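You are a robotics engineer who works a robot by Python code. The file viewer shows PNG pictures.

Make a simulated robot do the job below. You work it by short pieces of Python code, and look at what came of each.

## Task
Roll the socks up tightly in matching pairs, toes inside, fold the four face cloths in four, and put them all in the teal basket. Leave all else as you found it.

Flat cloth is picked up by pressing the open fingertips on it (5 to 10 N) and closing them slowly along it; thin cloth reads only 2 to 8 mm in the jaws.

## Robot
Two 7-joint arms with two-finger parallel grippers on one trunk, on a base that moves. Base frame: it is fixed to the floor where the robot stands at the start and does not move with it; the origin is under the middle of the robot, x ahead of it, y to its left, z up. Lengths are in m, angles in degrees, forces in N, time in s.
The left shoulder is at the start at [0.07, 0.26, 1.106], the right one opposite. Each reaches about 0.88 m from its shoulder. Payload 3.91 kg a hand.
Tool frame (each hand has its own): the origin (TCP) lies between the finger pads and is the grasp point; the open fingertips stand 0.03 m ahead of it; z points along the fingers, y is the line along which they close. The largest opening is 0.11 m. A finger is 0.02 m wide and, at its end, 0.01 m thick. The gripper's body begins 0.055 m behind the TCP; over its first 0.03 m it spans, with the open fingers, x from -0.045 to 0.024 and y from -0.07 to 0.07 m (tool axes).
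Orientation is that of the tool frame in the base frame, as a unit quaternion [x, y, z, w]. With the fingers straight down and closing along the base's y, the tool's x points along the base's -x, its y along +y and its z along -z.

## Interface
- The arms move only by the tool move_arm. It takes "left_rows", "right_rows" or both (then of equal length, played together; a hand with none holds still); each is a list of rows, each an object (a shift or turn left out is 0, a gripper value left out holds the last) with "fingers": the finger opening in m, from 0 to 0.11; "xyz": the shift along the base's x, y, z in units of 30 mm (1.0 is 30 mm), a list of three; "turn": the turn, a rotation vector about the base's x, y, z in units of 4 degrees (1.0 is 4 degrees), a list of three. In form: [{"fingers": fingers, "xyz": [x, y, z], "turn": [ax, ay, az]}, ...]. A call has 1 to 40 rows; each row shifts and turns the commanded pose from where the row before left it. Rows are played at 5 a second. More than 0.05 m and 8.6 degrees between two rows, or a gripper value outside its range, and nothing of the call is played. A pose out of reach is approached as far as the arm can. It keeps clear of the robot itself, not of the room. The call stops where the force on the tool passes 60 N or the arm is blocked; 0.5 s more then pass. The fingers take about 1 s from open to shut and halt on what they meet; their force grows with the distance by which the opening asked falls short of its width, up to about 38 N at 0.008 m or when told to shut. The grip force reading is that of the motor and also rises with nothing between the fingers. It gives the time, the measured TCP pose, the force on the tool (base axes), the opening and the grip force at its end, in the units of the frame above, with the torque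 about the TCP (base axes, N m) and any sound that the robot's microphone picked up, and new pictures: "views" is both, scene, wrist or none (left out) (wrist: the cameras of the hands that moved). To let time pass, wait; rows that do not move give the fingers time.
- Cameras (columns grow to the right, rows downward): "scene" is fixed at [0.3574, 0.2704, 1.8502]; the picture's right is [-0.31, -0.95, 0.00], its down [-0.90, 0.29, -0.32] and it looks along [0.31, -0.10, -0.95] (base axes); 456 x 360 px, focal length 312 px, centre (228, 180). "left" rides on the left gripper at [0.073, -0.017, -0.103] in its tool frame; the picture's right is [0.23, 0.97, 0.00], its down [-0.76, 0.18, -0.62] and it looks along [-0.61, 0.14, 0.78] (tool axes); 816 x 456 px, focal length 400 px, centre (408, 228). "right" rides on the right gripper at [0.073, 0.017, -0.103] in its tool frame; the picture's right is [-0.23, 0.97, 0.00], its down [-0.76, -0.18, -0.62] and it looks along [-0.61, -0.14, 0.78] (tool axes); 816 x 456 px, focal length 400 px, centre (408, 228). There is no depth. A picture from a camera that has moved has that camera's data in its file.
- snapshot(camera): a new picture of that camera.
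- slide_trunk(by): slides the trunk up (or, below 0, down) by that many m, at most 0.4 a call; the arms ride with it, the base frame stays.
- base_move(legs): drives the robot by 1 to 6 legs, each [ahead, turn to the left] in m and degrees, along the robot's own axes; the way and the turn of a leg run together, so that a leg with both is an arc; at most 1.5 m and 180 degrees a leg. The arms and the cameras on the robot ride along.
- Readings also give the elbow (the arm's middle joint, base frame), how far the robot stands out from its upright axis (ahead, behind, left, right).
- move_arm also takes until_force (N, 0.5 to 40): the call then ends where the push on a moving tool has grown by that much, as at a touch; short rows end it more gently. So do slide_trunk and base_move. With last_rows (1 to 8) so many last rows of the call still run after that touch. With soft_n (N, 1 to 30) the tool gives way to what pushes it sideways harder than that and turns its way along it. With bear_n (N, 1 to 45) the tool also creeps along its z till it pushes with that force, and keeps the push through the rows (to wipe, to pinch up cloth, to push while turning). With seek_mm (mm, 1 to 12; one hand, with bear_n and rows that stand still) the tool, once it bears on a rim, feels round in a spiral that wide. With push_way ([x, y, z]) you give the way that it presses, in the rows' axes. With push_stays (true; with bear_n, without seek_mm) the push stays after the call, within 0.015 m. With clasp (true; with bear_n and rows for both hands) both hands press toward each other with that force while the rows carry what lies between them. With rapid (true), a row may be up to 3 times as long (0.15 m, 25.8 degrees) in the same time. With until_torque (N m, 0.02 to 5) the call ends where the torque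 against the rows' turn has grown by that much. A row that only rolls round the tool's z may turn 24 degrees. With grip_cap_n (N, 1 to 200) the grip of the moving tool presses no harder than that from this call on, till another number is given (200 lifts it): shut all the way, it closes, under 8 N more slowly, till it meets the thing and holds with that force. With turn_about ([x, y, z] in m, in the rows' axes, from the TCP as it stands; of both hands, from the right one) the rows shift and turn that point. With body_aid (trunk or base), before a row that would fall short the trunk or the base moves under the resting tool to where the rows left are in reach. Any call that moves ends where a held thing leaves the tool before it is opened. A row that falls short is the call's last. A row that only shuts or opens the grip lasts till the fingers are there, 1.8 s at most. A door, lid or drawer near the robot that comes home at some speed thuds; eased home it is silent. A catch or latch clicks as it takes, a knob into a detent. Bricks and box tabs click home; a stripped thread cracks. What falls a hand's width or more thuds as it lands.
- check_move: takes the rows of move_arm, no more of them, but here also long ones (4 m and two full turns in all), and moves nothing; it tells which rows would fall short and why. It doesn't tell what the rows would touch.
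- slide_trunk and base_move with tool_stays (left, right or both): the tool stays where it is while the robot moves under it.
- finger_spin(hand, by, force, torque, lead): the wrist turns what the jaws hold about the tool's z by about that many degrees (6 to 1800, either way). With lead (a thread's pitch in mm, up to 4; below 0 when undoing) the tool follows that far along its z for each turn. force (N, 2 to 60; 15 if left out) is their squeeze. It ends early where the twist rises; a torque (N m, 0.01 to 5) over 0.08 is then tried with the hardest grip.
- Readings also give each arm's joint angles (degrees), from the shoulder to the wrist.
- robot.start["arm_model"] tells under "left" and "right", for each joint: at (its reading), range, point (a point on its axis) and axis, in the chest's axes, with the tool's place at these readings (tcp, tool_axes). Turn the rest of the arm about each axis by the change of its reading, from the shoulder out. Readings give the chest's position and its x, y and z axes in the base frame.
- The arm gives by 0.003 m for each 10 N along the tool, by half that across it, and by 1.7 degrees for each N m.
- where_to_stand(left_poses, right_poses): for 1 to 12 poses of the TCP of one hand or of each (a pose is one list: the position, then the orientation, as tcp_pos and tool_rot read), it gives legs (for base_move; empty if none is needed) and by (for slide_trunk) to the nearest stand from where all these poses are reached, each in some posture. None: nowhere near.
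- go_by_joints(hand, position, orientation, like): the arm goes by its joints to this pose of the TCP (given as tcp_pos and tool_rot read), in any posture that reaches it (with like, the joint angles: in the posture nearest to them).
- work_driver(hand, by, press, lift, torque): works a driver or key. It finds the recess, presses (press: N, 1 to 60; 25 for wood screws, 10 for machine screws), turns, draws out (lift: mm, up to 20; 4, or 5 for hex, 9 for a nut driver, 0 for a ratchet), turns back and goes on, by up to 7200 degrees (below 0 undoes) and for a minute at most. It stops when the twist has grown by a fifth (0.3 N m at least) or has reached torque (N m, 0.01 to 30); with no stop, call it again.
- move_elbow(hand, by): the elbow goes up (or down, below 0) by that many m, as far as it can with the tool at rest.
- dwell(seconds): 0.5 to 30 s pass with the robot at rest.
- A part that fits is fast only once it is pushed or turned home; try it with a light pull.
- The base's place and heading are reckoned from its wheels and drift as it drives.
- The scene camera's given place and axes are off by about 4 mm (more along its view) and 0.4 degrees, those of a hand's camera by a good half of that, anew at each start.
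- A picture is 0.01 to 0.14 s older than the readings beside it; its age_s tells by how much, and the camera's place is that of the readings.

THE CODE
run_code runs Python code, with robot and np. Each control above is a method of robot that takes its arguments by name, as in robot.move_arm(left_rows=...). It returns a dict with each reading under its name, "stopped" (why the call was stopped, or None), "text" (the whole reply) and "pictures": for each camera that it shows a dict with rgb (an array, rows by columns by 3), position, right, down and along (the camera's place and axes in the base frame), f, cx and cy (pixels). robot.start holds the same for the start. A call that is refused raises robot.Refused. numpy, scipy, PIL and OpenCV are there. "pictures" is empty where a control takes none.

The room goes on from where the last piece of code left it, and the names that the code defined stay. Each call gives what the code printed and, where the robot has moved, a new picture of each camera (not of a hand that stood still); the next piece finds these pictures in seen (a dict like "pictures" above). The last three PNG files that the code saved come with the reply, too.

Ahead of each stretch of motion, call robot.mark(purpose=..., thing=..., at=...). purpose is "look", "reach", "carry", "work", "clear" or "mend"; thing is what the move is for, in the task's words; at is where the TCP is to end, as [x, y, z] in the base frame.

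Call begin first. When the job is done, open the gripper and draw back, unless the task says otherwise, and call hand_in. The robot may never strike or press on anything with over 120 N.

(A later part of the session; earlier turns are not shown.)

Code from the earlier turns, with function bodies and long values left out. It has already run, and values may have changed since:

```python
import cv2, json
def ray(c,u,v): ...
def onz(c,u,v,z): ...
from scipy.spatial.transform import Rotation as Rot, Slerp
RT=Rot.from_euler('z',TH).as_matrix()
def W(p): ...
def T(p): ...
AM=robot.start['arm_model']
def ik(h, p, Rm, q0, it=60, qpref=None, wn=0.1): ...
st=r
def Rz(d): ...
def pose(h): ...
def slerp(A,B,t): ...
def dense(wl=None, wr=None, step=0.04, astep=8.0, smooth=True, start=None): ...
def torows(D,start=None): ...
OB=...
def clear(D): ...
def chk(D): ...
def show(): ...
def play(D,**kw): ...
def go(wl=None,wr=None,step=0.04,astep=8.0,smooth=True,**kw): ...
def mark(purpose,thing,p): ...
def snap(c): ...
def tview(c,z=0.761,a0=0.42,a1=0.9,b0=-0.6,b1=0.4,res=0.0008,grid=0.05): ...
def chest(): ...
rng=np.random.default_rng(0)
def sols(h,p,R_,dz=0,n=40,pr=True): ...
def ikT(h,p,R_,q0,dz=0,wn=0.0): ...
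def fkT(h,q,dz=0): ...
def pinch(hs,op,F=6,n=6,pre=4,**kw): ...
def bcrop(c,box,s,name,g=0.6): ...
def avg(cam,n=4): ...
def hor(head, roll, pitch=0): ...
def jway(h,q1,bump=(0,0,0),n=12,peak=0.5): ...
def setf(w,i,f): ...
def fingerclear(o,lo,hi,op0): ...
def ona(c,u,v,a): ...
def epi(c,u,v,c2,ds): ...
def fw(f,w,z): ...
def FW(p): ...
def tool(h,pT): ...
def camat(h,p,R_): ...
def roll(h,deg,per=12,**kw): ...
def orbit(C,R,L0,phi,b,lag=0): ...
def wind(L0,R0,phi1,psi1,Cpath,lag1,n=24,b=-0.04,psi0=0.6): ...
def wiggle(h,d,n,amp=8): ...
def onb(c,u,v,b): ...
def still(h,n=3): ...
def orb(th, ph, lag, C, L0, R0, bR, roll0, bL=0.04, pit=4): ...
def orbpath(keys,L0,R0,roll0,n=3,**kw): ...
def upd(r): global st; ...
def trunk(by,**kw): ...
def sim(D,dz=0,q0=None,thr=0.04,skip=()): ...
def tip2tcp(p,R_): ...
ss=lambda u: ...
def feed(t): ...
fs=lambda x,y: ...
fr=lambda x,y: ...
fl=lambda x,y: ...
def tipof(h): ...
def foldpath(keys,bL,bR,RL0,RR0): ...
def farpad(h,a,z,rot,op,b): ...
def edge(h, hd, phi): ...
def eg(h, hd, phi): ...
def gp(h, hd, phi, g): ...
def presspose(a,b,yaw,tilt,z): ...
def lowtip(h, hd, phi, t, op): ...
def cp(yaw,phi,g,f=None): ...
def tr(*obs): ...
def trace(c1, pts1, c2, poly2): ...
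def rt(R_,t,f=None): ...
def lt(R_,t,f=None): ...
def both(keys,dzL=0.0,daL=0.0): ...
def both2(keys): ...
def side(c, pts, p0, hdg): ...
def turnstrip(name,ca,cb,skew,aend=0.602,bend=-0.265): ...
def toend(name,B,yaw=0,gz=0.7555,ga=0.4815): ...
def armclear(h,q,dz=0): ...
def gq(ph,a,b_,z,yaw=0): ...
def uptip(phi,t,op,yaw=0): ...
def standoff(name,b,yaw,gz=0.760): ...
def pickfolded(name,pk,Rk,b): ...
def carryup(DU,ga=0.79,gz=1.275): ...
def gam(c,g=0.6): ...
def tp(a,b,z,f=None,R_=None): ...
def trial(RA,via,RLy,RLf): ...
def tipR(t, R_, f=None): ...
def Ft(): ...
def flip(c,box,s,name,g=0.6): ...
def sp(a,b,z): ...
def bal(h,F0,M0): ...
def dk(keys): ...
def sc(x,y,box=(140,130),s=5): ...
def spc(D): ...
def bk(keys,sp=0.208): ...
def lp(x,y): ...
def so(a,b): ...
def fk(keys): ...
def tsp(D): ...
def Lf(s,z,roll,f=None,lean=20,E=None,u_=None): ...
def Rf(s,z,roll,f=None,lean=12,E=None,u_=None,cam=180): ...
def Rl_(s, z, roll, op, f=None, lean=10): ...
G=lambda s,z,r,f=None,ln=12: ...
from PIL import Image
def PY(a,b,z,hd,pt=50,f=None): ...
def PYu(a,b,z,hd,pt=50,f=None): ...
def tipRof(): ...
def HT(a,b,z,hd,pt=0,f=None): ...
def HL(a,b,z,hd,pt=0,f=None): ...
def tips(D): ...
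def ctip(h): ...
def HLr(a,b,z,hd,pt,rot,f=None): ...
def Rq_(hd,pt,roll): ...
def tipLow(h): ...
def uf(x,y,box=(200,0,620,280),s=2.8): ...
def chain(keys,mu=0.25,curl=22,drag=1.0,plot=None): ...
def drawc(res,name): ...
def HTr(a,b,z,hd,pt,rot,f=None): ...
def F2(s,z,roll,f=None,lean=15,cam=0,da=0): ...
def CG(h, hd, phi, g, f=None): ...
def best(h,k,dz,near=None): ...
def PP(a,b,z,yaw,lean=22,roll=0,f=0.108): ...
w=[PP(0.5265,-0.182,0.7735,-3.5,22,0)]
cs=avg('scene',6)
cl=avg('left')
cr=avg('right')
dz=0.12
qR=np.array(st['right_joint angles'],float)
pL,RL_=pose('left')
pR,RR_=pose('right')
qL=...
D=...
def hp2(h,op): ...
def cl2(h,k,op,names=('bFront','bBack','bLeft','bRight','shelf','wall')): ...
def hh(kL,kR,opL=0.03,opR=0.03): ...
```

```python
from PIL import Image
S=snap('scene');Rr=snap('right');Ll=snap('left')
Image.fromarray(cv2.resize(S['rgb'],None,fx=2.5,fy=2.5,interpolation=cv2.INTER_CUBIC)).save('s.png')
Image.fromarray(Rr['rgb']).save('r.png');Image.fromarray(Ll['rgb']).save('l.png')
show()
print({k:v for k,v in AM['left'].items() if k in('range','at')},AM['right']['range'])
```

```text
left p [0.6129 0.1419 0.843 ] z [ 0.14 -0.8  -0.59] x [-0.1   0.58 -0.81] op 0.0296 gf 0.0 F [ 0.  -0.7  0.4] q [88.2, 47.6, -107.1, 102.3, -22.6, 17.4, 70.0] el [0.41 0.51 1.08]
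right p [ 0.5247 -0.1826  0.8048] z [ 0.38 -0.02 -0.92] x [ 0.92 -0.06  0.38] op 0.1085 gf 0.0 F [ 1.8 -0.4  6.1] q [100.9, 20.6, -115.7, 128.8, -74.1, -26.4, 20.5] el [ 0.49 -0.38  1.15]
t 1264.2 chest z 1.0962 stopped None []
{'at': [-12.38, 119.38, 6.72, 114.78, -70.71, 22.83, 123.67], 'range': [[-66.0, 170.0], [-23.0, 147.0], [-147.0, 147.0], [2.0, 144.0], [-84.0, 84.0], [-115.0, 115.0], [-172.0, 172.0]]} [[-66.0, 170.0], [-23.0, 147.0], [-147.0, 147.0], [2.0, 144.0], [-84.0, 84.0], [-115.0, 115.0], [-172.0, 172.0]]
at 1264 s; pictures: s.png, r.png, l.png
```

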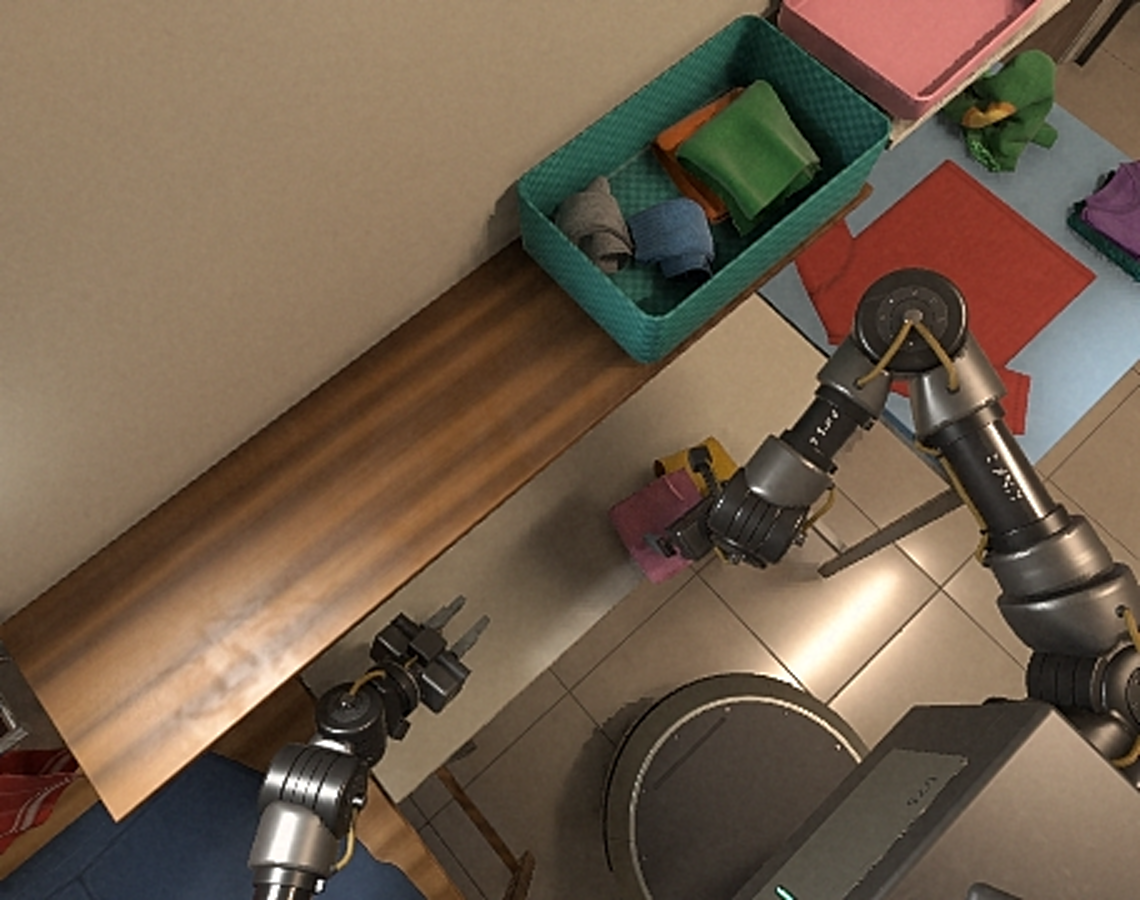

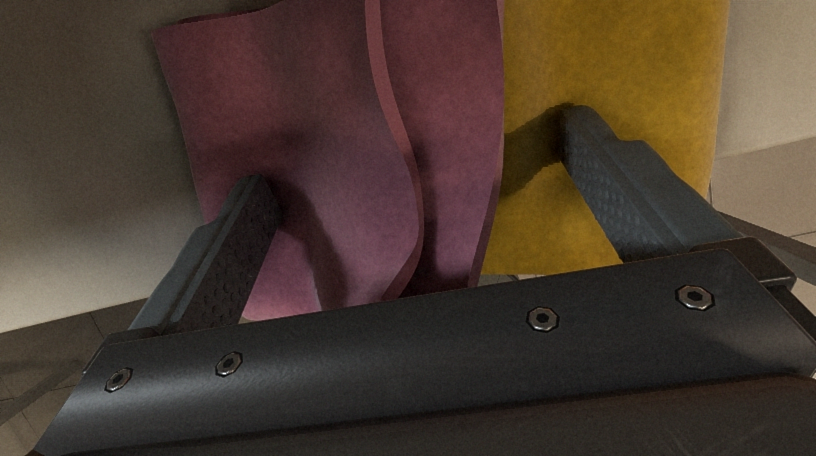

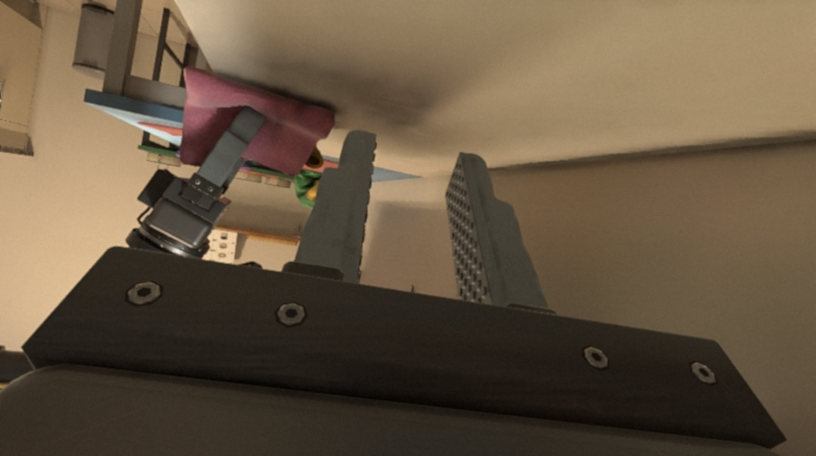

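```python
import itertools,time
t0=time.time()
def quat(R_): return Rot.from_matrix(RT@R_).as_quat().tolist()
for dz in(0.15,0.25,0.33):
  for hd in(-15,-30,-45):
    for flipc in(0,180):
        k=CG('left',hd,55,(0.705,-0.28,1.20));R_=k[1]@Rz(flipc)
        o=sols('left',k[0],R_,dz=dz,n=12,pr=False)
        o.sort(key=lambda x:-x[2])
        print(dz,hd,flipc,[(q.round(0).tolist(),el.round(2).tolist(),round(m)) for q,el,m in o[:1]])
print(time.time()-t0)
```

```text
0.15 -15 0 []
0.15 -15 180 []
0.15 -30 0 []
0.15 -30 180 []
0.15 -45 0 []
0.15 -45 180 []
0.25 -15 0 []
0.25 -15 180 []
0.25 -30 0 []
0.25 -30 180 []
0.25 -45 0 []
0.25 -45 180 []
0.33 -15 0 []
0.33 -15 180 []
0.33 -30 0 []
0.33 -30 180 []
0.33 -45 0 []
0.33 -45 180 []
4.364762544631958
at 1264 s; pictures: none, as the robot has not moved
```

```python
def near(h,p,R_,dz=0,n=12,cC=None):
    c,C=cC or chest();c=c+[0,0,dz];pc=C.T@(np.array(p)-c);Rc_=C.T@R_
    rg=np.array(AM[h]['range']);out=[]
    for k in range(n):
        q0=rg[:,0]+(rg[:,1]-rg[:,0])*rng.uniform(0.1,0.9,7)
        q,e,er,pts=ik(h,pc,Rc_,q0,it=50,wn=0.0);out.append((e+er*0.004,e,er,q,pts@C.T+c))
    out.sort(key=lambda x:x[0]);return out
k=CG('left',-30,55,(0.705,-0.28,1.20))
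for o in near('left',k[0],k[1],0.25)[:3]:print(round(o[1],3),round(o[2],1),o[3].round(0));
print(o[4].round(3), k[0])
for hd in(-30,):
  for phi in(20,35,55):
    kL=CG('left',hd,phi,(0.705,-0.28,1.20));kL2=CG('left',hd,55,(0.60,-0.28,1.36))
    kR=CG('right',15,55,(0.705,-0.39,1.20));kR2=CG('right',15,55,(0.60,-0.39,1.36))
    f=lambda k:[float(x) for x in W(k[0])]+quat(k[1])
    print(phi,robot.where_to_stand(left_poses=[f(kL),f(kL2)],right_poses=[f(kR),f(kR2)])['text'])
```

```text
0.04 4.4 [ 94. -23. -75.  44. -67. -26.  27.]
0.043 3.8 [100. -23. -89.  46. -63. -13.  37.]
0.047 2.9 [100. -23. -92.  46. -62. -11.  38.]
[[ 0.129  0.176  1.346]
 [ 0.129  0.248  1.346]
 [ 0.232  0.204  1.365]
 [ 0.46   0.072  1.406]
 [ 0.57  -0.134  1.421]
 [ 0.596 -0.166  1.355]
 [ 0.623 -0.184  1.311]] [ 0.6961 -0.2748  1.2147]
20 legs: [[0.0, -63.4], [0.1677, 0.0], [0.0, 63.4]]
by: 0.1
35 legs: [[0.0, -63.4], [0.1677, 0.0], [0.0, 63.4]]
by: 0.1
55 legs: [[0.0, -63.4], [0.1677, 0.0], [0.0, 63.4]]
by: 0.1
at 1264 s; pictures: scene
```

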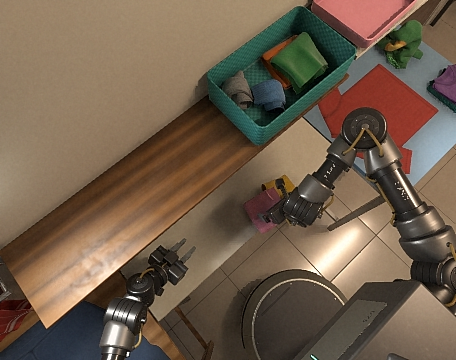

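```python
_chest0=chest
TURN=0
def chest():
    c,C=_chest0();return c,Rz(TURN)@C
def AS(M,psi,phi,s=0.115,hL=28,hR=24,f=None):
    M=np.array(M,float);o=[]
    for h,sg,hd in(('left',1,hL),('right',-1,hR)):
        R_=Rz(psi)@eg(h,hd,phi);g=M+Rz(psi)@np.array([0,sg*s/2,0]);o.append((g-0.018*R_[:,2],R_,f))
    return o
for TURN in(-12,-18,-24):
  for M,phi in(((0.715,-0.345,1.19),65),((0.78,-0.345,1.28),62),((0.62,-0.345,1.36),62)):
    kL,kR=AS(M,0,phi)
    print(TURN,M,'L',best('left',kL,0.25)[:1],'R',best('right',kR,0.25)[:1])
TURN=0
for phi in(45,55,65,75):
  for z in(1.17,1.185,1.20):
    kL,kR=AS((0.715,-0.345,z),0,phi);print(phi,z,cl2('left',kL,0.04,('bFront','bLeft')),cl2('right',kR,0.04,('bFront','bRight')),hh(kL,kR))
```

```text
-12 (0.715, -0.345, 1.19) L [(18, [96.0, -10.0, -85.0, 50.0, -62.0, -10.0, 63.0], [0.52, 0.06, 1.39], 13, 0.014)] R [(30, [108.0, 32.0, -115.0, 65.0, -47.0, 32.0, 30.0], [0.35, -0.52, 1.44], 32, 0.017)]
-12 (0.78, -0.345, 1.28) L [(10, [98.0, -21.0, -17.0, 7.0, -47.0, -53.0, -8.0], [0.49, 0.01, 1.42], 2, 0.029)] R [(28, [109.0, 10.0, -126.0, 21.0, -55.0, 59.0, 17.0], [0.42, -0.4, 1.45], 19, 0.031)]
-12 (0.62, -0.345, 1.36) L [(30, [136.0, -11.0, -118.0, 75.0, -40.0, 19.0, 107.0], [0.42, 0.07, 1.6], 12, 0.14)] R [(26, [-44.0, 139.0, 56.0, 86.0, -48.0, 38.0, 43.0], [0.25, -0.55, 1.55], 8, 0.139)]
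-18 (0.715, -0.345, 1.19) L [(28, [101.0, 1.0, -96.0, 64.0, -58.0, -7.0, 76.0], [0.55, 0.07, 1.42], 24, 0.014)] R [(22, [99.0, 18.0, -94.0, 43.0, -67.0, 27.0, 9.0], [0.36, -0.48, 1.4], 17, 0.017)]
-18 (0.78, -0.345, 1.28) L [(24, [106.0, -8.0, -90.0, 32.0, -64.0, 2.0, 54.0], [0.52, 0.02, 1.45], 15, 0.029)] R [(26, [89.0, -6.0, 31.0, 26.0, 2.0, -95.0, -116.0], [0.41, -0.37, 1.36], 17, 0.031)]
-18 (0.62, -0.345, 1.36) L [(18, [113.0, -3.0, -74.0, 72.0, -84.0, -11.0, 87.0], [0.52, 0.06, 1.5], 0, 0.14)] R [(28, [117.0, 33.0, -91.0, 72.0, -74.0, 29.0, 27.0], [0.27, -0.54, 1.5], 10, 0.139)]
-24 (0.715, -0.345, 1.19) L [(9, [53.0, -18.0, -11.0, 81.0, 14.0, -100.0, -64.0], [0.46, -0.04, 1.16], 5, 0.014)] R [(30, [105.0, 7.0, -122.0, 41.0, -41.0, 48.0, 29.0], [0.35, -0.45, 1.43], 25, 0.017)]
-24 (0.78, -0.345, 1.28) L [(34, [116.0, 4.0, -118.0, 59.0, -47.0, 13.0, 83.0], [0.54, 0.05, 1.5], 27, 0.029)] R []
-24 (0.62, -0.345, 1.36) L [(29, [122.0, 6.0, -91.0, 84.0, -73.0, -1.0, 99.0], [0.53, 0.08, 1.54], 11, 0.14)] R [(40, [129.0, 22.0, -125.0, 72.0, -36.0, 46.0, 45.0], [0.23, -0.51, 1.56], 22, 0.139)]
45 1.17 {'bFront': 0.0, 'bLeft': -0.006} {'bFront': -0.009, 'bRight': -0.009} 0.085
45 1.185 {'bFront': 0.0, 'bLeft': 0.004} {'bFront': 0.0, 'bRight': 0.006} 0.085
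45 1.2 {'bFront': 0.003, 'bLeft': 0.018} {'bFront': 0.006, 'bRight': 0.021} 0.085
55 1.17 {'bFront': 0.0, 'bLeft': 0.001} {'bFront': 0.0, 'bRight': 0.003} 0.085
55 1.185 {'bFront': 0.002, 'bLeft': 0.014} {'bFront': 0.005, 'bRight': 0.018} 0.085
55 1.2 {'bFront': 0.01, 'bLeft': 0.028} {'bFront': 0.013, 'bRight': 0.033} 0.085
65 1.17 {'bFront': 0.0, 'bLeft': 0.008} {'bFront': 0.001, 'bRight': 0.012} 0.085
65 1.185 {'bFront': 0.008, 'bLeft': 0.022} {'bFront': 0.011, 'bRight': 0.027} 0.085
65 1.2 {'bFront': 0.02, 'bLeft': 0.036} {'bFront': 0.023, 'bRight': 0.042} 0.085
75 1.17 {'bFront': 0.005, 'bLeft': 0.015} {'bFront': 0.008, 'bRight': 0.02} 0.085
75 1.185 {'bFront': 0.018, 'bLeft': 0.029} {'bFront': 0.022, 'bRight': 0.035} 0.085
75 1.2 {'bFront': 0.027, 'bLeft': 0.043} {'bFront': 0.027, 'bRight': 0.05} 0.085
at 1264 s; pictures: none, as the robot has not moved
```

```python
def ASp(lst,**kw):
    o=[AS(*x[:3],**{**kw,**(x[3] if len(x)>3 else {})}) for x in lst];return [k[0] for k in o],[k[1] for k in o]
def rot_about(k,deg,c):
    c=np.array([c[0],c[1],0]);return (Rz(deg)@(k[0]-c)+c,Rz(deg)@k[1],k[2])
def back(k,d,dz=0,f=None): return (k[0]-d*k[1][:,2]+[0,0,dz],k[1],f)
def whole(dz0,phi0,hL,hR,turn,psi=-4,pr=True):
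    global TURN
    TURN=0
    sR=PP(0.5205,-0.182,0.7735+dz0,3);sL=pose('left')
    qR,_,_=ikT('right',sR[0],sR[1],st['right_joint angles'],dz=dz0);qL,_,_=ikT('left',sL[0],sL[1],st['left_joint angles'],dz=dz0)
    kw=dict(hL=hL,hR=hR,s=0.118)
    kL,kR=AS((0.488,-0.19,0.785),psi,phi0,**kw)
    mL=AS((0.47,-0.09,0.83),psi-15,phi0+20,**kw)[0];mR=AS((0.465,-0.20,0.85),psi+12,phi0+25,**kw)[1]
    D=dense([mL,back(kL,0.05,-0.008),kL],[mR,back(kR,0.05,-0.008),kR],step=0.025,astep=7.5,start={'left':sL,'right':sR})
    q=sim(D,dz0,{'left':qL,'right':qR})
    wl,wr=ASp([((0.485,-0.19,0.81),psi,phi0+8),((0.50,-0.19,0.88),0,45),((0.525,-0.19,1.0),4,62),((0.53,-0.19,1.2),8,62)],**kw)
    D=dense(wl,wr,step=0.03,astep=7,start={'left':kL,'right':kR});q=sim(D,dz0,q)
    c=chest()[0];eL=rot_about((wl[-1][0]+[0,0,0.25-dz0],wl[-1][1],None),turn,c);eR=rot_about((wr[-1][0]+[0,0,0.25-dz0],wr[-1][1],None),turn,c)
    TURN=turn
    wl,wr=ASp([((0.64,-0.345,1.36),0,62),((0.76,-0.345,1.335),0,62),((0.785,-0.345,1.28),0,66),((0.75,-0.345,1.225),0,70),((0.715,-0.345,1.185),0,72)],**kw)
    D=dense(wl,wr,step=0.03,astep=7,start={'left':eL,'right':eR});q=sim(D,0.25,q)
    TURN=0
for dz0,phi0,hL,hR in((0.12,15,28,24),(0.12,22,28,30),(0.18,15,28,24),(0.18,22,28,30)):
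    print('--',dz0,phi0,hL,hR);whole(dz0,phi0,hL,hR,-17)
```

```text
-- 0.12 15 28 24
left q [  32.    4. -111.   91.   67.  -36.  -58.] el [0.32 0.25 0.89] err 0.0 margin 11 {'table': (0.012, 17)}
right q [  22.   51. -101.  114.   65.  -16.  -51.] el [ 0.22 -0.55  0.97] err 0.0 margin 8 {'table': (0.014, 17)}
left q [  52.  -23.  -45.  114.   24. -115.  -50.] el [0.41 0.08 1.02] err 0.0459 margin 0 {'table': (0.032, 0)}
right q [129.  57. -95. 125. -65.  20.  67.] el [ 0.31 -0.57  1.36] err 0.0 margin 5 {'table': (0.033, 0)}
left q [ 67. -23.   8.  51. -67. -91.   3.] el [ 0.48 -0.02  1.24] err 0.0416 margin 0 {'wall': (0.026, 12), 'bFront': (0.015, 16), 'bLeft': (0.028, 16)}
right q [ 108.   15. -130.   48.  -39.   51.   36.] el [ 0.37 -0.46  1.44] err 0.0015 margin 0 {'wall': (0.029, 12), 'bFront': (0.019, 16), 'bRight': (0.033, 16)}
-- 0.12 22 28 30
left q [  38.    4. -115.   95.   65.  -46.  -51.] el [0.35 0.25 0.91] err 0.0 margin 9 {'table': (0.011, 17)}
right q [  30.   56. -107.  116.   55.  -17.  -40.] el [ 0.24 -0.57  1.01] err 0.0 margin 10 {'table': (0.014, 17)}
left q [  52.  -23.  -45.  114.   24. -115.  -50.] el [0.41 0.08 1.02] err 0.0459 margin 0 {'table': (0.033, 0)}
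right q [124.  61. -91. 124. -62.  22.  63.] el [ 0.31 -0.59  1.34] err 0.0 margin 8 {'table': (0.034, 0)}
left q [ 68. -23.   8.  51. -67. -91.   3.] el [ 0.48 -0.02  1.24] err 0.0416 margin 0 {'wall': (0.026, 12), 'bFront': (0.015, 16), 'bLeft': (0.028, 16)}
right q [ 110.   16. -147.   50.   -4.   59.   61.] el [ 0.36 -0.47  1.45] err 0.0094 margin 0 {'wall': (0.033, 13), 'bFront': (0.013, 16), 'bRight': (0.021, 16)}
-- 0.18 15 28 24
left q [  31.    2. -117.   76.   65.  -32.  -45.] el [0.31 0.23 0.94] err 0.0 margin 13 {'table': (0.012, 17)}
right q [  19.   46. -101.  100.   64.  -11.  -44.] el [ 0.22 -0.52  1.01] err 0.0 margin 11 {'table': (0.014, 17)}
left q [  43.  -23.  -44.  116.   15. -115.  -47.] el [0.38 0.08 1.04] err 0.0315 margin 0 {'table': (0.032, 0)}
right q [117.  60. -90. 130. -65.  11.  65.] el [ 0.32 -0.58  1.38] err 0.0 margin 10 {'table': (0.033, 0)}
left q [ 67. -23.   8.  52. -67. -91.   3.] el [ 0.48 -0.02  1.24] err 0.0301 margin 0 {'wall': (0.026, 13), 'bFront': (0.015, 17), 'bLeft': (0.028, 17)}
right q [ 108.   15. -130.   48.  -39.   51.   36.] el [ 0.37 -0.46  1.44] err 0.0013 margin 0 {'wall': (0.029, 13), 'bFront': (0.019, 17), 'bRight': (0.033, 17)}
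-- 0.18 22 28 30
left q [  36.    2. -120.   82.   61.  -41.  -38.] el [0.34 0.24 0.96] err 0.0 margin 14 {'table': (0.011, 17)}
right q [  26.   51. -105.  104.   55.  -12.  -35.] el [ 0.24 -0.55  1.04] err 0.0 margin 13 {'table': (0.014, 17)}
left q [  43.  -23.  -44.  116.   15. -115.  -47.] el [0.38 0.08 1.04] err 0.0315 margin 0 {'table': (0.033, 0)}
right q [114.  63. -89. 128. -60.  14.  61.] el [ 0.31 -0.6   1.36] err 0.0 margin 12 {'table': (0.034, 0)}
left q [ 67. -23.   8.  52. -67. -91.   3.] el [ 0.48 -0.02  1.24] err 0.0301 margin 0 {'wall': (0.026, 13), 'bFront': (0.015, 17), 'bLeft': (0.028, 17)}
right q [ 110.   16. -147.   50.   -4.   59.   61.] el [ 0.36 -0.47  1.45] err 0.0081 margin 0 {'wall': (0.033, 13), 'bFront': (0.013, 17), 'bRight': (0.021, 17)}
at 1264 s; pictures: none, as the robot has not moved
```

```python
def path(dz0,phi0,hL,hR,turn,psi=-4,bl=-0.19,phi1=62,phiE=72,dz1=0.25):
    kw=dict(hL=hL,hR=hR,s=0.118);c=_chest0()[0]
    dn=lambda k,d:(k[0]-[0,0,d],k[1],None)
    kL,kR=AS((0.488,-0.19,0.785),psi,phi0,**kw)
    mL=AS((0.47,-0.09,0.83),psi-15,phi0+20,**kw)[0];mR=AS((0.465,-0.20,0.85),psi+12,phi0+25,**kw)[1]
    L=[dn(k,dz0) for k in(mL,back(kL,0.05,-0.008),kL)];R=[dn(k,dz0) for k in(mR,back(kR,0.05,-0.008),kR)]
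    wl,wr=ASp([((0.485,-0.19,0.81),psi,phi0+8),((0.50,(bl-0.19)/2,0.88),0,45),((0.525,bl,1.0),4,phi1),((0.53,bl,1.2),8,phi1)],**kw)
    L+=[dn(k,dz0) for k in wl];R+=[dn(k,dz0) for k in wr]
    wl,wr=ASp([((0.64,-0.345,1.36),0,phi1),((0.76,-0.345,1.335),0,phi1),((0.785,-0.345,1.28),0,(phi1+phiE)/2),((0.75,-0.345,1.225),0,phiE-2),((0.715,-0.345,1.185),0,phiE)],**kw)
    L+=[dn(rot_about(k,-turn,c),dz1) for k in wl];R+=[dn(rot_about(k,-turn,c),dz1) for k in wr]
    return {'left':L,'right':R}
for a in((0.12,15,28,24,-17),(0.18,20,35,24,-17),(0.18,20,40,24,-20)):
    D=path(*a);print(a,robot.check_move(**torows(D))['text'])
```

```text
(0.12, 15, 28, 24, -17) left hand would fall short: row 7, 8, 9, 10, 11, 12 (row 7: the arm would meet the robot's body; short by 0.174 m and 3.0 degrees; another posture of the arm reaches the last pose; with body_aid the robot looks for a place from which the rows are in reach)
right hand would fall short: row 10 (row 10: joint 3 at its end (1 is at the shoulder); short by 0.021 m and 2.0 degrees; another posture of the arm reaches the last pose; with body_aid the robot looks for a place from which the rows are in reach)
(0.18, 20, 35, 24, -17) right hand would fall short: row 10 (row 10: joint 3 at its end (1 is at the shoulder); short by 0.021 m and 2.0 degrees; another posture of the arm reaches the last pose; with body_aid the robot looks for a place from which the rows are in reach)
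(0.18, 20, 40, 24, -20) right hand would fall short: row 10, 11 (row 10: joint 3 at its end (1 is at the shoulder); short by 0.048 m and 5.0 degrees; another posture of the arm reaches the last pose; with body_aid the robot looks for a place from which the rows are in reach)
at 1264 s; pictures: scene
```

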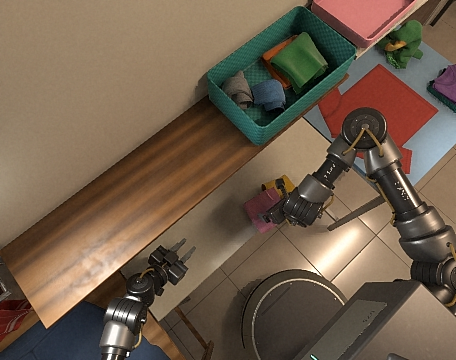

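```python
im=tview(S,1.15,0.58,0.9,-0.58,-0.12,0.0005,0.05);Image.fromarray(im).save('b.png')
def bmove(k,ahead,turn,inv=False):
    c=_chest0()[0];d=ahead*np.array([np.cos(np.radians(turn/2)),np.sin(np.radians(turn/2)),0])
    if inv: return rot_about((k[0]-d,k[1],k[2]),-turn,c)
    k=rot_about(k,turn,c);return (k[0]+d,k[1],k[2])
def path(dz0,phi0,hL,hR,turn,ahead=0,psi=-4,bl=-0.19,phi1=62,phiE=72,dz1=0.25,B=-0.345):
    kw=dict(hL=hL,hR=hR,s=0.118)
    dn=lambda k,d:(k[0]-[0,0,d],k[1],None)
    kL,kR=AS((0.488,-0.19,0.785),psi,phi0,**kw)
    mL=AS((0.47,-0.09,0.83),psi-15,phi0+20,**kw)[0];mR=AS((0.465,-0.20,0.85),psi+12,phi0+25,**kw)[1]
    L=[dn(k,dz0) for k in(mL,back(kL,0.05,-0.008),kL)];R=[dn(k,dz0) for k in(mR,back(kR,0.05,-0.008),kR)]
    wl,wr=ASp([((0.485,-0.19,0.81),psi,phi0+8),((0.50,(bl-0.19)/2,0.88),0,45),((0.525,bl,1.0),4,phi1),((0.53,bl,1.2),8,phi1)],**kw)
    L+=[dn(k,dz0) for k in wl];R+=[dn(k,dz0) for k in wr]
    wl,wr=ASp([((0.62,B,1.36),0,phi1),((0.76,B,1.345),0,phi1),((0.78,B,1.28),0,(phi1+phiE)/2),((0.75,B,1.225),0,phiE-2),((0.715,B,1.185),0,phiE),((0.715,B,1.30),0,phiE)],**kw)
    L+=[dn(bmove(k,ahead,turn,True),dz1) for k in wl];R+=[dn(bmove(k,ahead,turn,True),dz1) for k in wr]
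    return {'left':L,'right':R}
for a in((0.18,20,35,24,-14,0),(0.18,20,35,24,-15,0.04),(0.18,20,35,24,-17,0.05),(0.16,15,35,24,-15,0.04),(0.18,15,32,20,-15,0.04),(0.20,15,35,24,-15,0.04),(0.25,15,35,24,-15,0.04),(0.25,20,35,24,-15,0.04)):
    D=path(*a);print(a,robot.check_move(**torows(D))['text'][:330])
```

```text
(0.18, 20, 35, 24, -14, 0) every row is in reach
(0.18, 20, 35, 24, -15, 0.04) every row is in reach
(0.18, 20, 35, 24, -17, 0.05) every row is in reach
(0.16, 15, 35, 24, -15, 0.04) every row is in reach
(0.18, 15, 32, 20, -15, 0.04) left hand would fall short: row 6 (row 6: the arm would meet the robot's body; short by 0.064 m and 9.0 degrees; another posture of the arm reaches the last pose; with body_aid the robot looks for a place from which the rows are in reach)
(0.2, 15, 35, 24, -15, 0.04) every row is in reach
(0.25, 15, 35, 24, -15, 0.04) every row is in reach
(0.25, 20, 35, 24, -15, 0.04) every row is in reach
at 1264 s; pictures: scene, b.png
```

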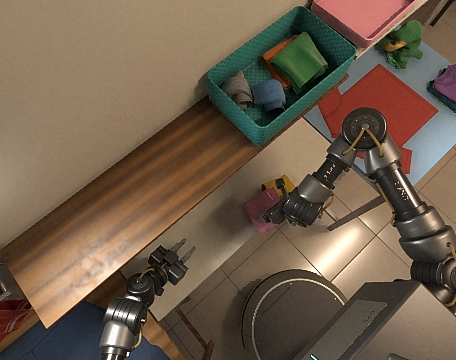

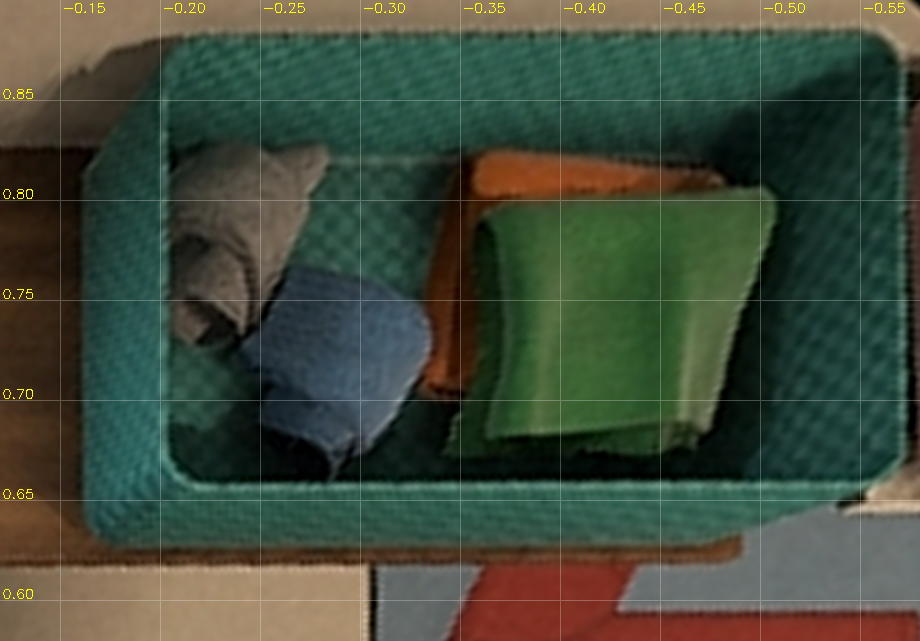

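```python
TURN=0
k=PP(0.5185,-0.182,0.7735,1.5)
mark('work','yellow and pink face cloths',k[0])
go(None,[k],step=0.004,astep=2.5)
show()
mark('clear','yellow and pink face cloths',k[0]+[0,0,0.16])
r=trunk(0.16,tool_stays='left');show()
S=snap('scene');Rr=snap('right');Ll=snap('left')
Image.fromarray(tview(Rr,0.78,0.42,0.68,-0.36,-0.04,0.0004,0.02)).save('r.png')
Image.fromarray(tview(S,0.78,0.42,0.68,-0.36,-0.04,0.0005,0.02)).save('s.png')
```

```text
> ["right joints allow a turn about the tool's z of: [150.0, -180.0]"]
left p [0.6128 0.1419 0.843 ] z [ 0.14 -0.8  -0.59] x [-0.1   0.58 -0.81] op 0.0296 gf 0.0 F [ 0.2 -1.2  0. ] q [88.0, 47.5, -107.2, 102.2, -22.4, 17.4, 69.8] el [0.41 0.51 1.08]
right p [ 0.5167 -0.1819  0.805 ] z [ 0.37  0.01 -0.93] x [0.93 0.02 0.37] op 0.1085 gf 0.1 F [ 1.7 -0.6  5.5] q [103.0, 20.5, -119.2, 130.4, -69.2, -26.9, 15.9] el [ 0.49 -0.38  1.16]
t 1265.3 chest z 1.098 stopped None []
  > ['trunk travel left (down, up): [-0.767, 0.173]']
left p [0.6128 0.1418 0.8422] z [ 0.14 -0.8  -0.59] x [-0.1   0.58 -0.81] op 0.0296 gf 0.0 F [-0.4 -1.1 -0.1] q [71.1, 40.1, -111.5, 85.5, -10.8, 19.8, 58.0] el [0.42 0.47 1.14]
right p [ 0.5167 -0.1818  0.9631] z [ 0.37  0.01 -0.93] x [0.93 0.02 0.37] op 0.1085 gf 0.1 F [-0.1 -0.6  0.3] q [103.1, 20.7, -119.0, 130.4, -69.1, -26.5, 15.8] el [ 0.49 -0.38  1.32]
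t 1268.4 chest z 1.2549 stopped None []
at 1268 s; pictures: scene, right, r.png, s.png
```

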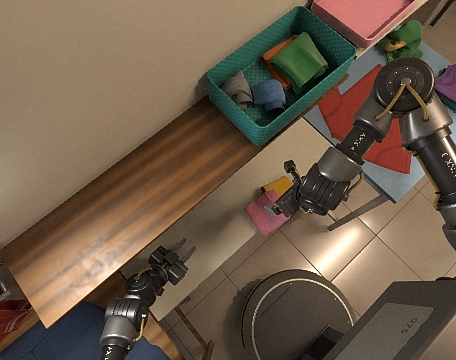

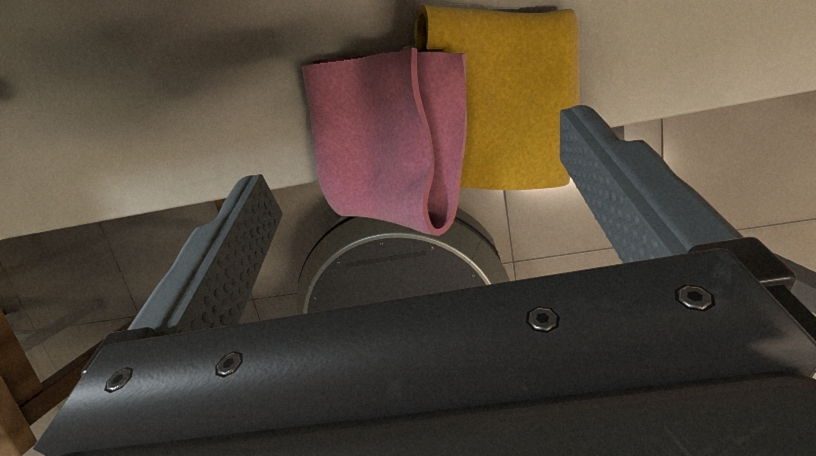

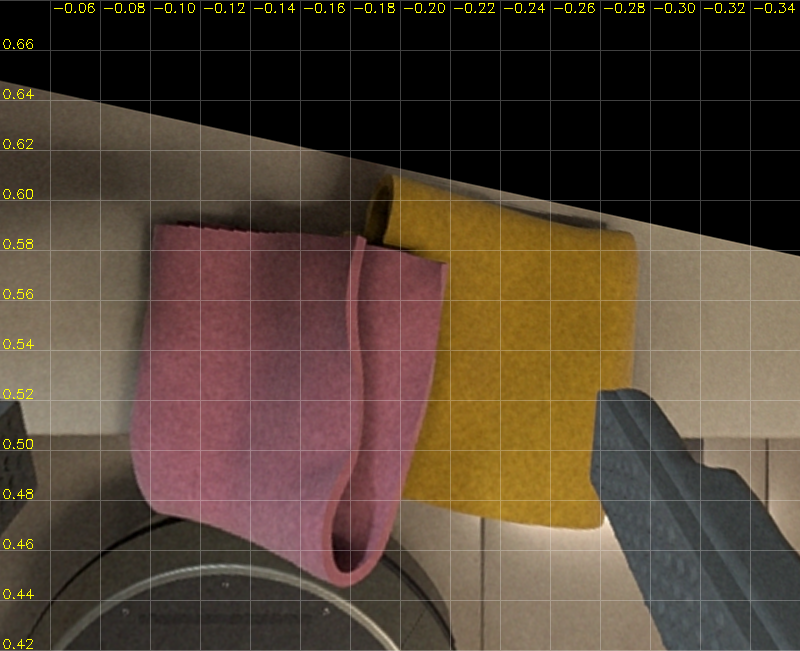

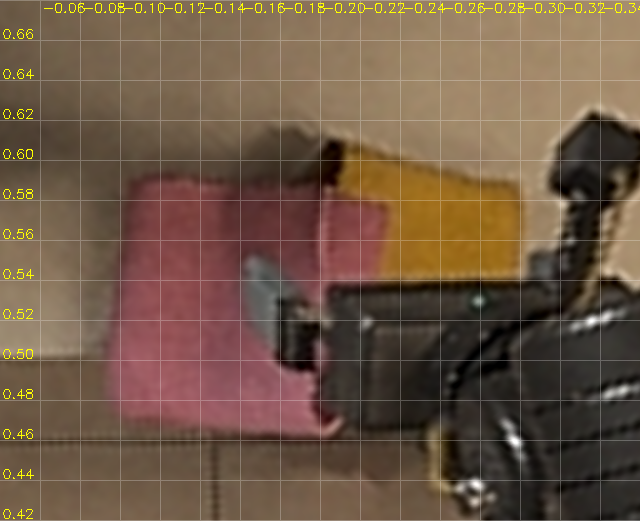

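```python
im=Ll['rgb'];crop=im[30:230,120:400][::-1,::-1]
Image.fromarray(cv2.resize(np.ascontiguousarray(crop),None,fx=4,fy=4,interpolation=cv2.INTER_CUBIC)).save('l.png')
```

```text
at 1268 s; pictures: l.png
```

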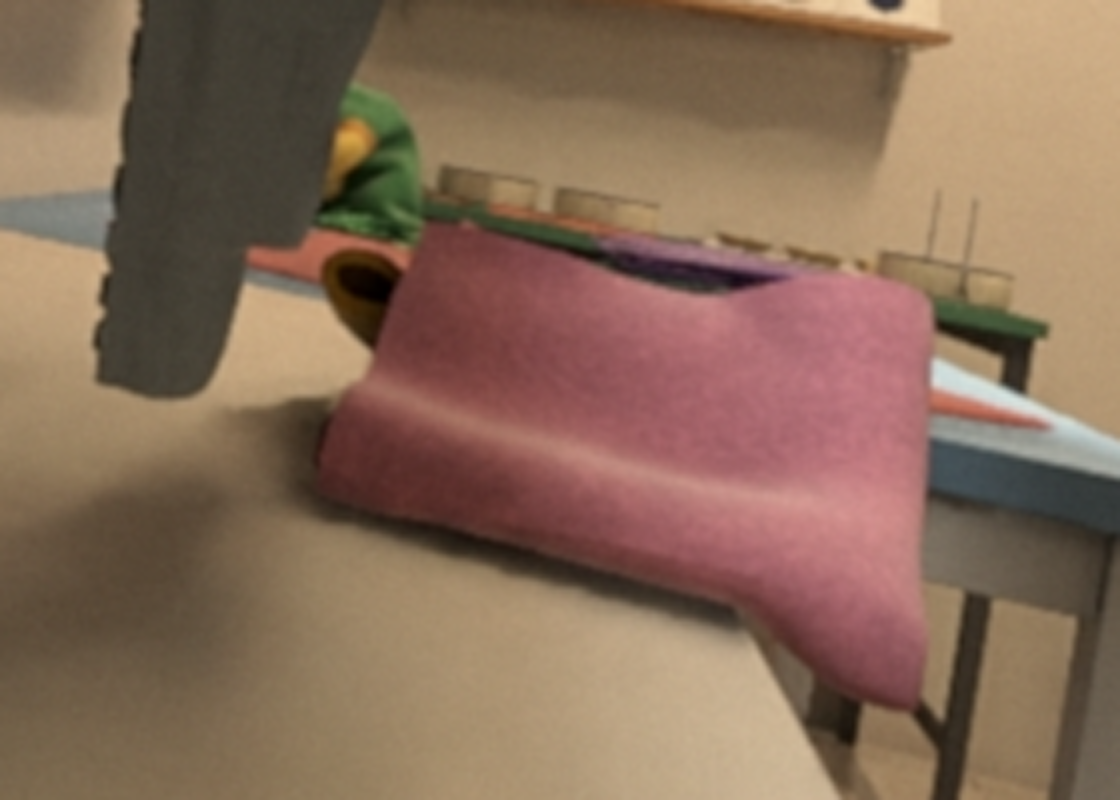

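```python
def onb(c,u_,v_,b):
    o,d=ray(c,u_,v_);o=T(o);d=T(d);return (o+d*(b-o[1])/d[1]).round(4)
for nm,(x,y) in dict(low=(910,708),top=(925,295),edge=(740,605),mid=(925,500),backtop=(430,228),dip=(720,295)).items():
    print(nm,[onb(Ll,400-x/4,230-y/4,b) for b in(-0.095,-0.13,-0.185)])
print(tr((Ll,400-925/4,230-300/4),(Rr,437,234)))
print(tr((Ll,400-430/4,230-228/4),(Rr,414,48)))
```

```text
low [array([ 0.4779, -0.095 ,  0.7546]), array([ 0.4686, -0.13  ,  0.7459]), array([ 0.4539, -0.185 ,  0.7321])]
top [array([ 0.4869, -0.095 ,  0.8328]), array([ 0.4784, -0.13  ,  0.8317]), array([ 0.4651, -0.185 ,  0.83  ])]
edge [array([ 0.5097, -0.095 ,  0.7656]), array([ 0.5034, -0.13  ,  0.7578]), array([ 0.4936, -0.185 ,  0.7457])]
mid [array([ 0.4812, -0.095 ,  0.794 ]), array([ 0.4721, -0.13  ,  0.7891]), array([ 0.4579, -0.185 ,  0.7814])]
backtop [array([ 0.58  , -0.095 ,  0.8265]), array([ 0.5806, -0.13  ,  0.8247]), array([ 0.5816, -0.185 ,  0.822 ])]
dip [array([ 0.5226, -0.095 ,  0.8249]), array([ 0.5176, -0.13  ,  0.823 ]), array([ 0.5098, -0.185 ,  0.82  ])]
(array([ 0.4646, -0.1803,  0.8294]), [0.0015, 0.0015])
(array([ 0.5809, -0.1864,  0.8218]), [0.0007, 0.0007])
at 1268 s; pictures: none, as the robot has not moved
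```

```python
def GK(h,g,psi,hd,phi,f=None):
    R_=Rz(psi)@eg(h,hd,phi);return (np.array(g,float)-0.018*R_[:,2],R_,f)
def plan(phi0,hL,hR,turn=-15,ahead=0.04,bl=-0.19,phi1=62,phiE=72,dz1=0.09,B=-0.345):
    kw=dict(hL=hL,hR=hR,s=0.11)
    kL=GK('left',(0.488,-0.141,0.785),-3,hL,phi0,0.108);kR=GK('right',(0.488,-0.243,0.773),-6,hR,phi0,0.09)
    mL=GK('left',(0.49,0.0,0.815),-15,hL+8,phi0+18,0.108);mR=GK('right',(0.46,-0.25,0.86),8,hR,phi0+30,0.09)
    A=([mL,back(kL,0.055,-0.008,0.108)],[mR,back(kR,0.055,-0.008,0.09)])
    U=ASp([((0.485,-0.19,0.81),-3,phi0+8),((0.50,(bl-0.19)/2,0.88),0,42),((0.525,bl,1.0),4,phi1),((0.53,bl,1.2),8,phi1)],**kw)
    V=ASp([((0.62,B,1.36),0,phi1),((0.76,B,1.345),0,phi1),((0.78,B,1.28),0,(phi1+phiE)/2),((0.75,B,1.225),0,phiE-2),((0.715,B,1.185),0,phiE),((0.715,B,1.30),0,phiE)],**kw)
    tf=lambda k:(bmove(k,ahead,turn,True)[0]-[0,0,dz1],bmove(k,ahead,turn,True)[1],None)
    D={'left':A[0]+[kL]+U[0]+[tf(k) for k in V[0]],'right':A[1]+[kR]+U[1]+[tf(k) for k in V[1]]}
    return D,A,(kL,kR),U,V
for a in((10,36,24),(12,38,24),(12,36,28),(15,36,24),(10,42,28)):
    D,A,K_,U,V=plan(*a);print(a,robot.check_move(**torows(D))['text'][:400])
    DD=dense(A[0]+[K_[0]],A[1]+[K_[1]],step=0.025,astep=7.5);print('  ',len(DD['left']),clear(DD),hh(K_[0],K_[1],0.108,0.09));sim(DD)
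```

```text
(10, 36, 24) every row is in reach
   19 {} 0.073
left q [  29.    5. -110.   80.   58.  -21.  -50.] el [0.3  0.25 0.92] err 0.0 margin 21 {'table': (0.015, 18)}
right q [  18.   43. -101.   98.   70.   -9.  -47.] el [ 0.22 -0.51  0.97] err 0.0 margin 8 {'table': (0.003, 18)}
(12, 38, 24) every row is in reach
   19 {} 0.073
left q [  31.    6. -111.   82.   55.  -22.  -47.] el [0.31 0.26 0.92] err 0.0 margin 24 {'table': (0.014, 18)}
right q [  19.   44. -102.  100.   69.  -11.  -47.] el [ 0.22 -0.51  0.98] err 0.0 margin 9 {'table': (0.002, 18)}
(12, 36, 28) every row is in reach
   19 {} 0.073
left q [  30.    5. -111.   81.   57.  -23.  -48.] el [0.31 0.25 0.92] err 0.0 margin 21 {'table': (0.014, 18)}
right q [  22.   45. -105.   99.   67.   -9.  -43.] el [ 0.23 -0.52  0.99] err 0.0 margin 9 {'table': (0.002, 18)}
(15, 36, 24) every row is in reach
   19 {} 0.073
left q [  31.    6. -111.   83.   56.  -26.  -46.] el [0.32 0.26 0.92] err 0.0 margin 23 {'table': (0.014, 18)}
right q [  21.   45. -103.  102.   68.  -14.  -46.] el [ 0.23 -0.52  0.98] err 0.0 margin 9 {'table': (0.002, 18)}
(10, 42, 28) every row is in reach
   19 {('left', 'table'): (0.024, 11)} 0.073
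left q [  32.    7. -111.   81.   53.  -17.  -45.] el [0.32 0.27 0.93] err 0.0 margin 27 {'table': (0.015, 18)}
right q [  21.   45. -104.   97.   68.   -7.  -44.] el [ 0.23 -0.52  0.98] err 0.0 margin 9 {'table': (0.003, 18)}
at 1268 s; pictures: scene
```

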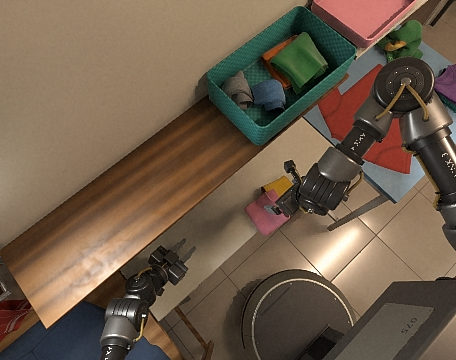

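```python
def fine(D,boxes,op0):
    res={}
    for h,o in D.items():
        op=op0[h]
        for j,(p,R_,f) in enumerate(o):
            op=f if f is not None else op
            hp=hp2(h,op);X=hp[:,:3]@R_.T+p
            for n,(lo,hi) in boxes.items():
                dd=(np.linalg.norm(np.maximum(0,np.maximum(lo-X,X-np.array(hi))),axis=1)-hp[:,3]).min()
                if dd<0.04 and dd<res.get((h,n),(9,))[0]:res[(h,n)]=(round(float(dd),3),j)
    return res
phi0,hL,hR=11,38,26
D,A,K_,U,V=plan(phi0,hL,hR)
mL=GK('left',(0.455,-0.02,0.835),-15,hL+8,phi0+18,0.108);mR=GK('right',(0.44,-0.255,0.86),8,hR,phi0+30,0.09)
A=([mL,back(K_[0],0.055,-0.008,0.108)],[mR,back(K_[1],0.055,-0.008,0.09)])
DA=dense(A[0],A[1],step=0.028,astep=7.5)
BX={'table':OB['table'],'pink':([0.465,-0.21,0.754],[0.59,-0.09,0.83]),'yel':([0.468,-0.30,0.755],[0.61,-0.19,0.81]),'shelf':OB['shelf']}
print(fine(DA,BX,{'left':0.108,'right':0.108}));chk(DA);sim(DA)
print(robot.check_move(**torows({'left':A[0]+D['left'][2:],'right':A[1]+D['right'][2:]}))['text'])
print(fine({'left':[K_[0]],'right':[K_[1]]},{'table':OB['table']},{'left':0.108,'right':0.09}))
```

```text
{('left', 'table'): (0.031, 4), ('left', 'pink'): (0.015, 15), ('right', 'yel'): (0.017, 15), ('right', 'pink'): (0.039, 14)}
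rows 16 clear {} | every row is in reach
left q [  27.   11. -112.   89.   61.  -19.  -55.] el [0.29 0.29 0.91] err 0.0 margin 23 {}
right q [  14.   47. -105.  102.   73.   -4.  -48.] el [ 0.19 -0.53  0.98] err 0.0 margin 7 {}
every row is in reach
{('left', 'table'): (0.023, 0), ('right', 'table'): (0.025, 0)}
at 1268 s; pictures: scene
```

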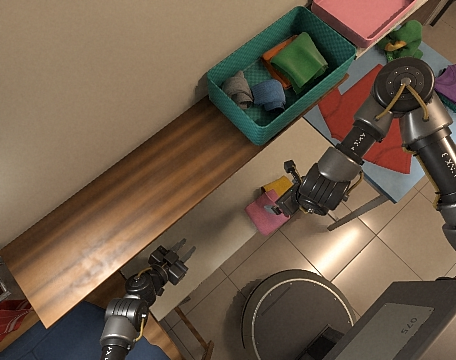

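```python
mark('reach','pink and yellow face cloths',K_[1][0])
r=play(DA);show()
Rr=snap('right');Ll=snap('left')
def upright(c,scale=1.3):
    im=c['rgb'];up=np.array([0,0,1.]);a=np.degrees(np.arctan2(up@c['right'],-(up@c['down'])))
    M=cv2.getRotationMatrix2D((408,228),a,scale);M[:,2]+=[450-408,500-228];return cv2.warpAffine(im,M,(900,1000),flags=cv2.INTER_CUBIC),M
iL,ML=upright(Ll);iR,MR=upright(Rr)
Image.fromarray(iL).save('l.png');Image.fromarray(iR).save('r.png')
```

```text
> ["left joints allow a turn about the tool's z of: [130.0, -270.0]", "right joints allow a turn about the tool's z of: [220.0, -120.0]"]
left p [ 0.4336 -0.0929  0.7889] z [ 0.74 -0.65 -0.15] x [ 0.64  0.76 -0.12] op 0.1078 gf 0.1 F [1.2 0.9 1. ] q [26.6, 11.2, -112.2, 88.7, 60.8, -18.6, -54.5] el [0.29 0.29 0.91]
right p [ 0.4206 -0.2689  0.7778] z [ 0.92  0.35 -0.17] x [ 0.34 -0.94 -0.08] op 0.0904 gf 0.0 F [ 0.4  0.1 -0.5] q [13.9, 47.4, -103.4, 101.4, 72.4, -4.0, -47.7] el [ 0.19 -0.53  0.98]
t 1272.8 chest z 1.2572 stopped None []
at 1273 s; pictures: scene, right, left, l.png, r.png
```

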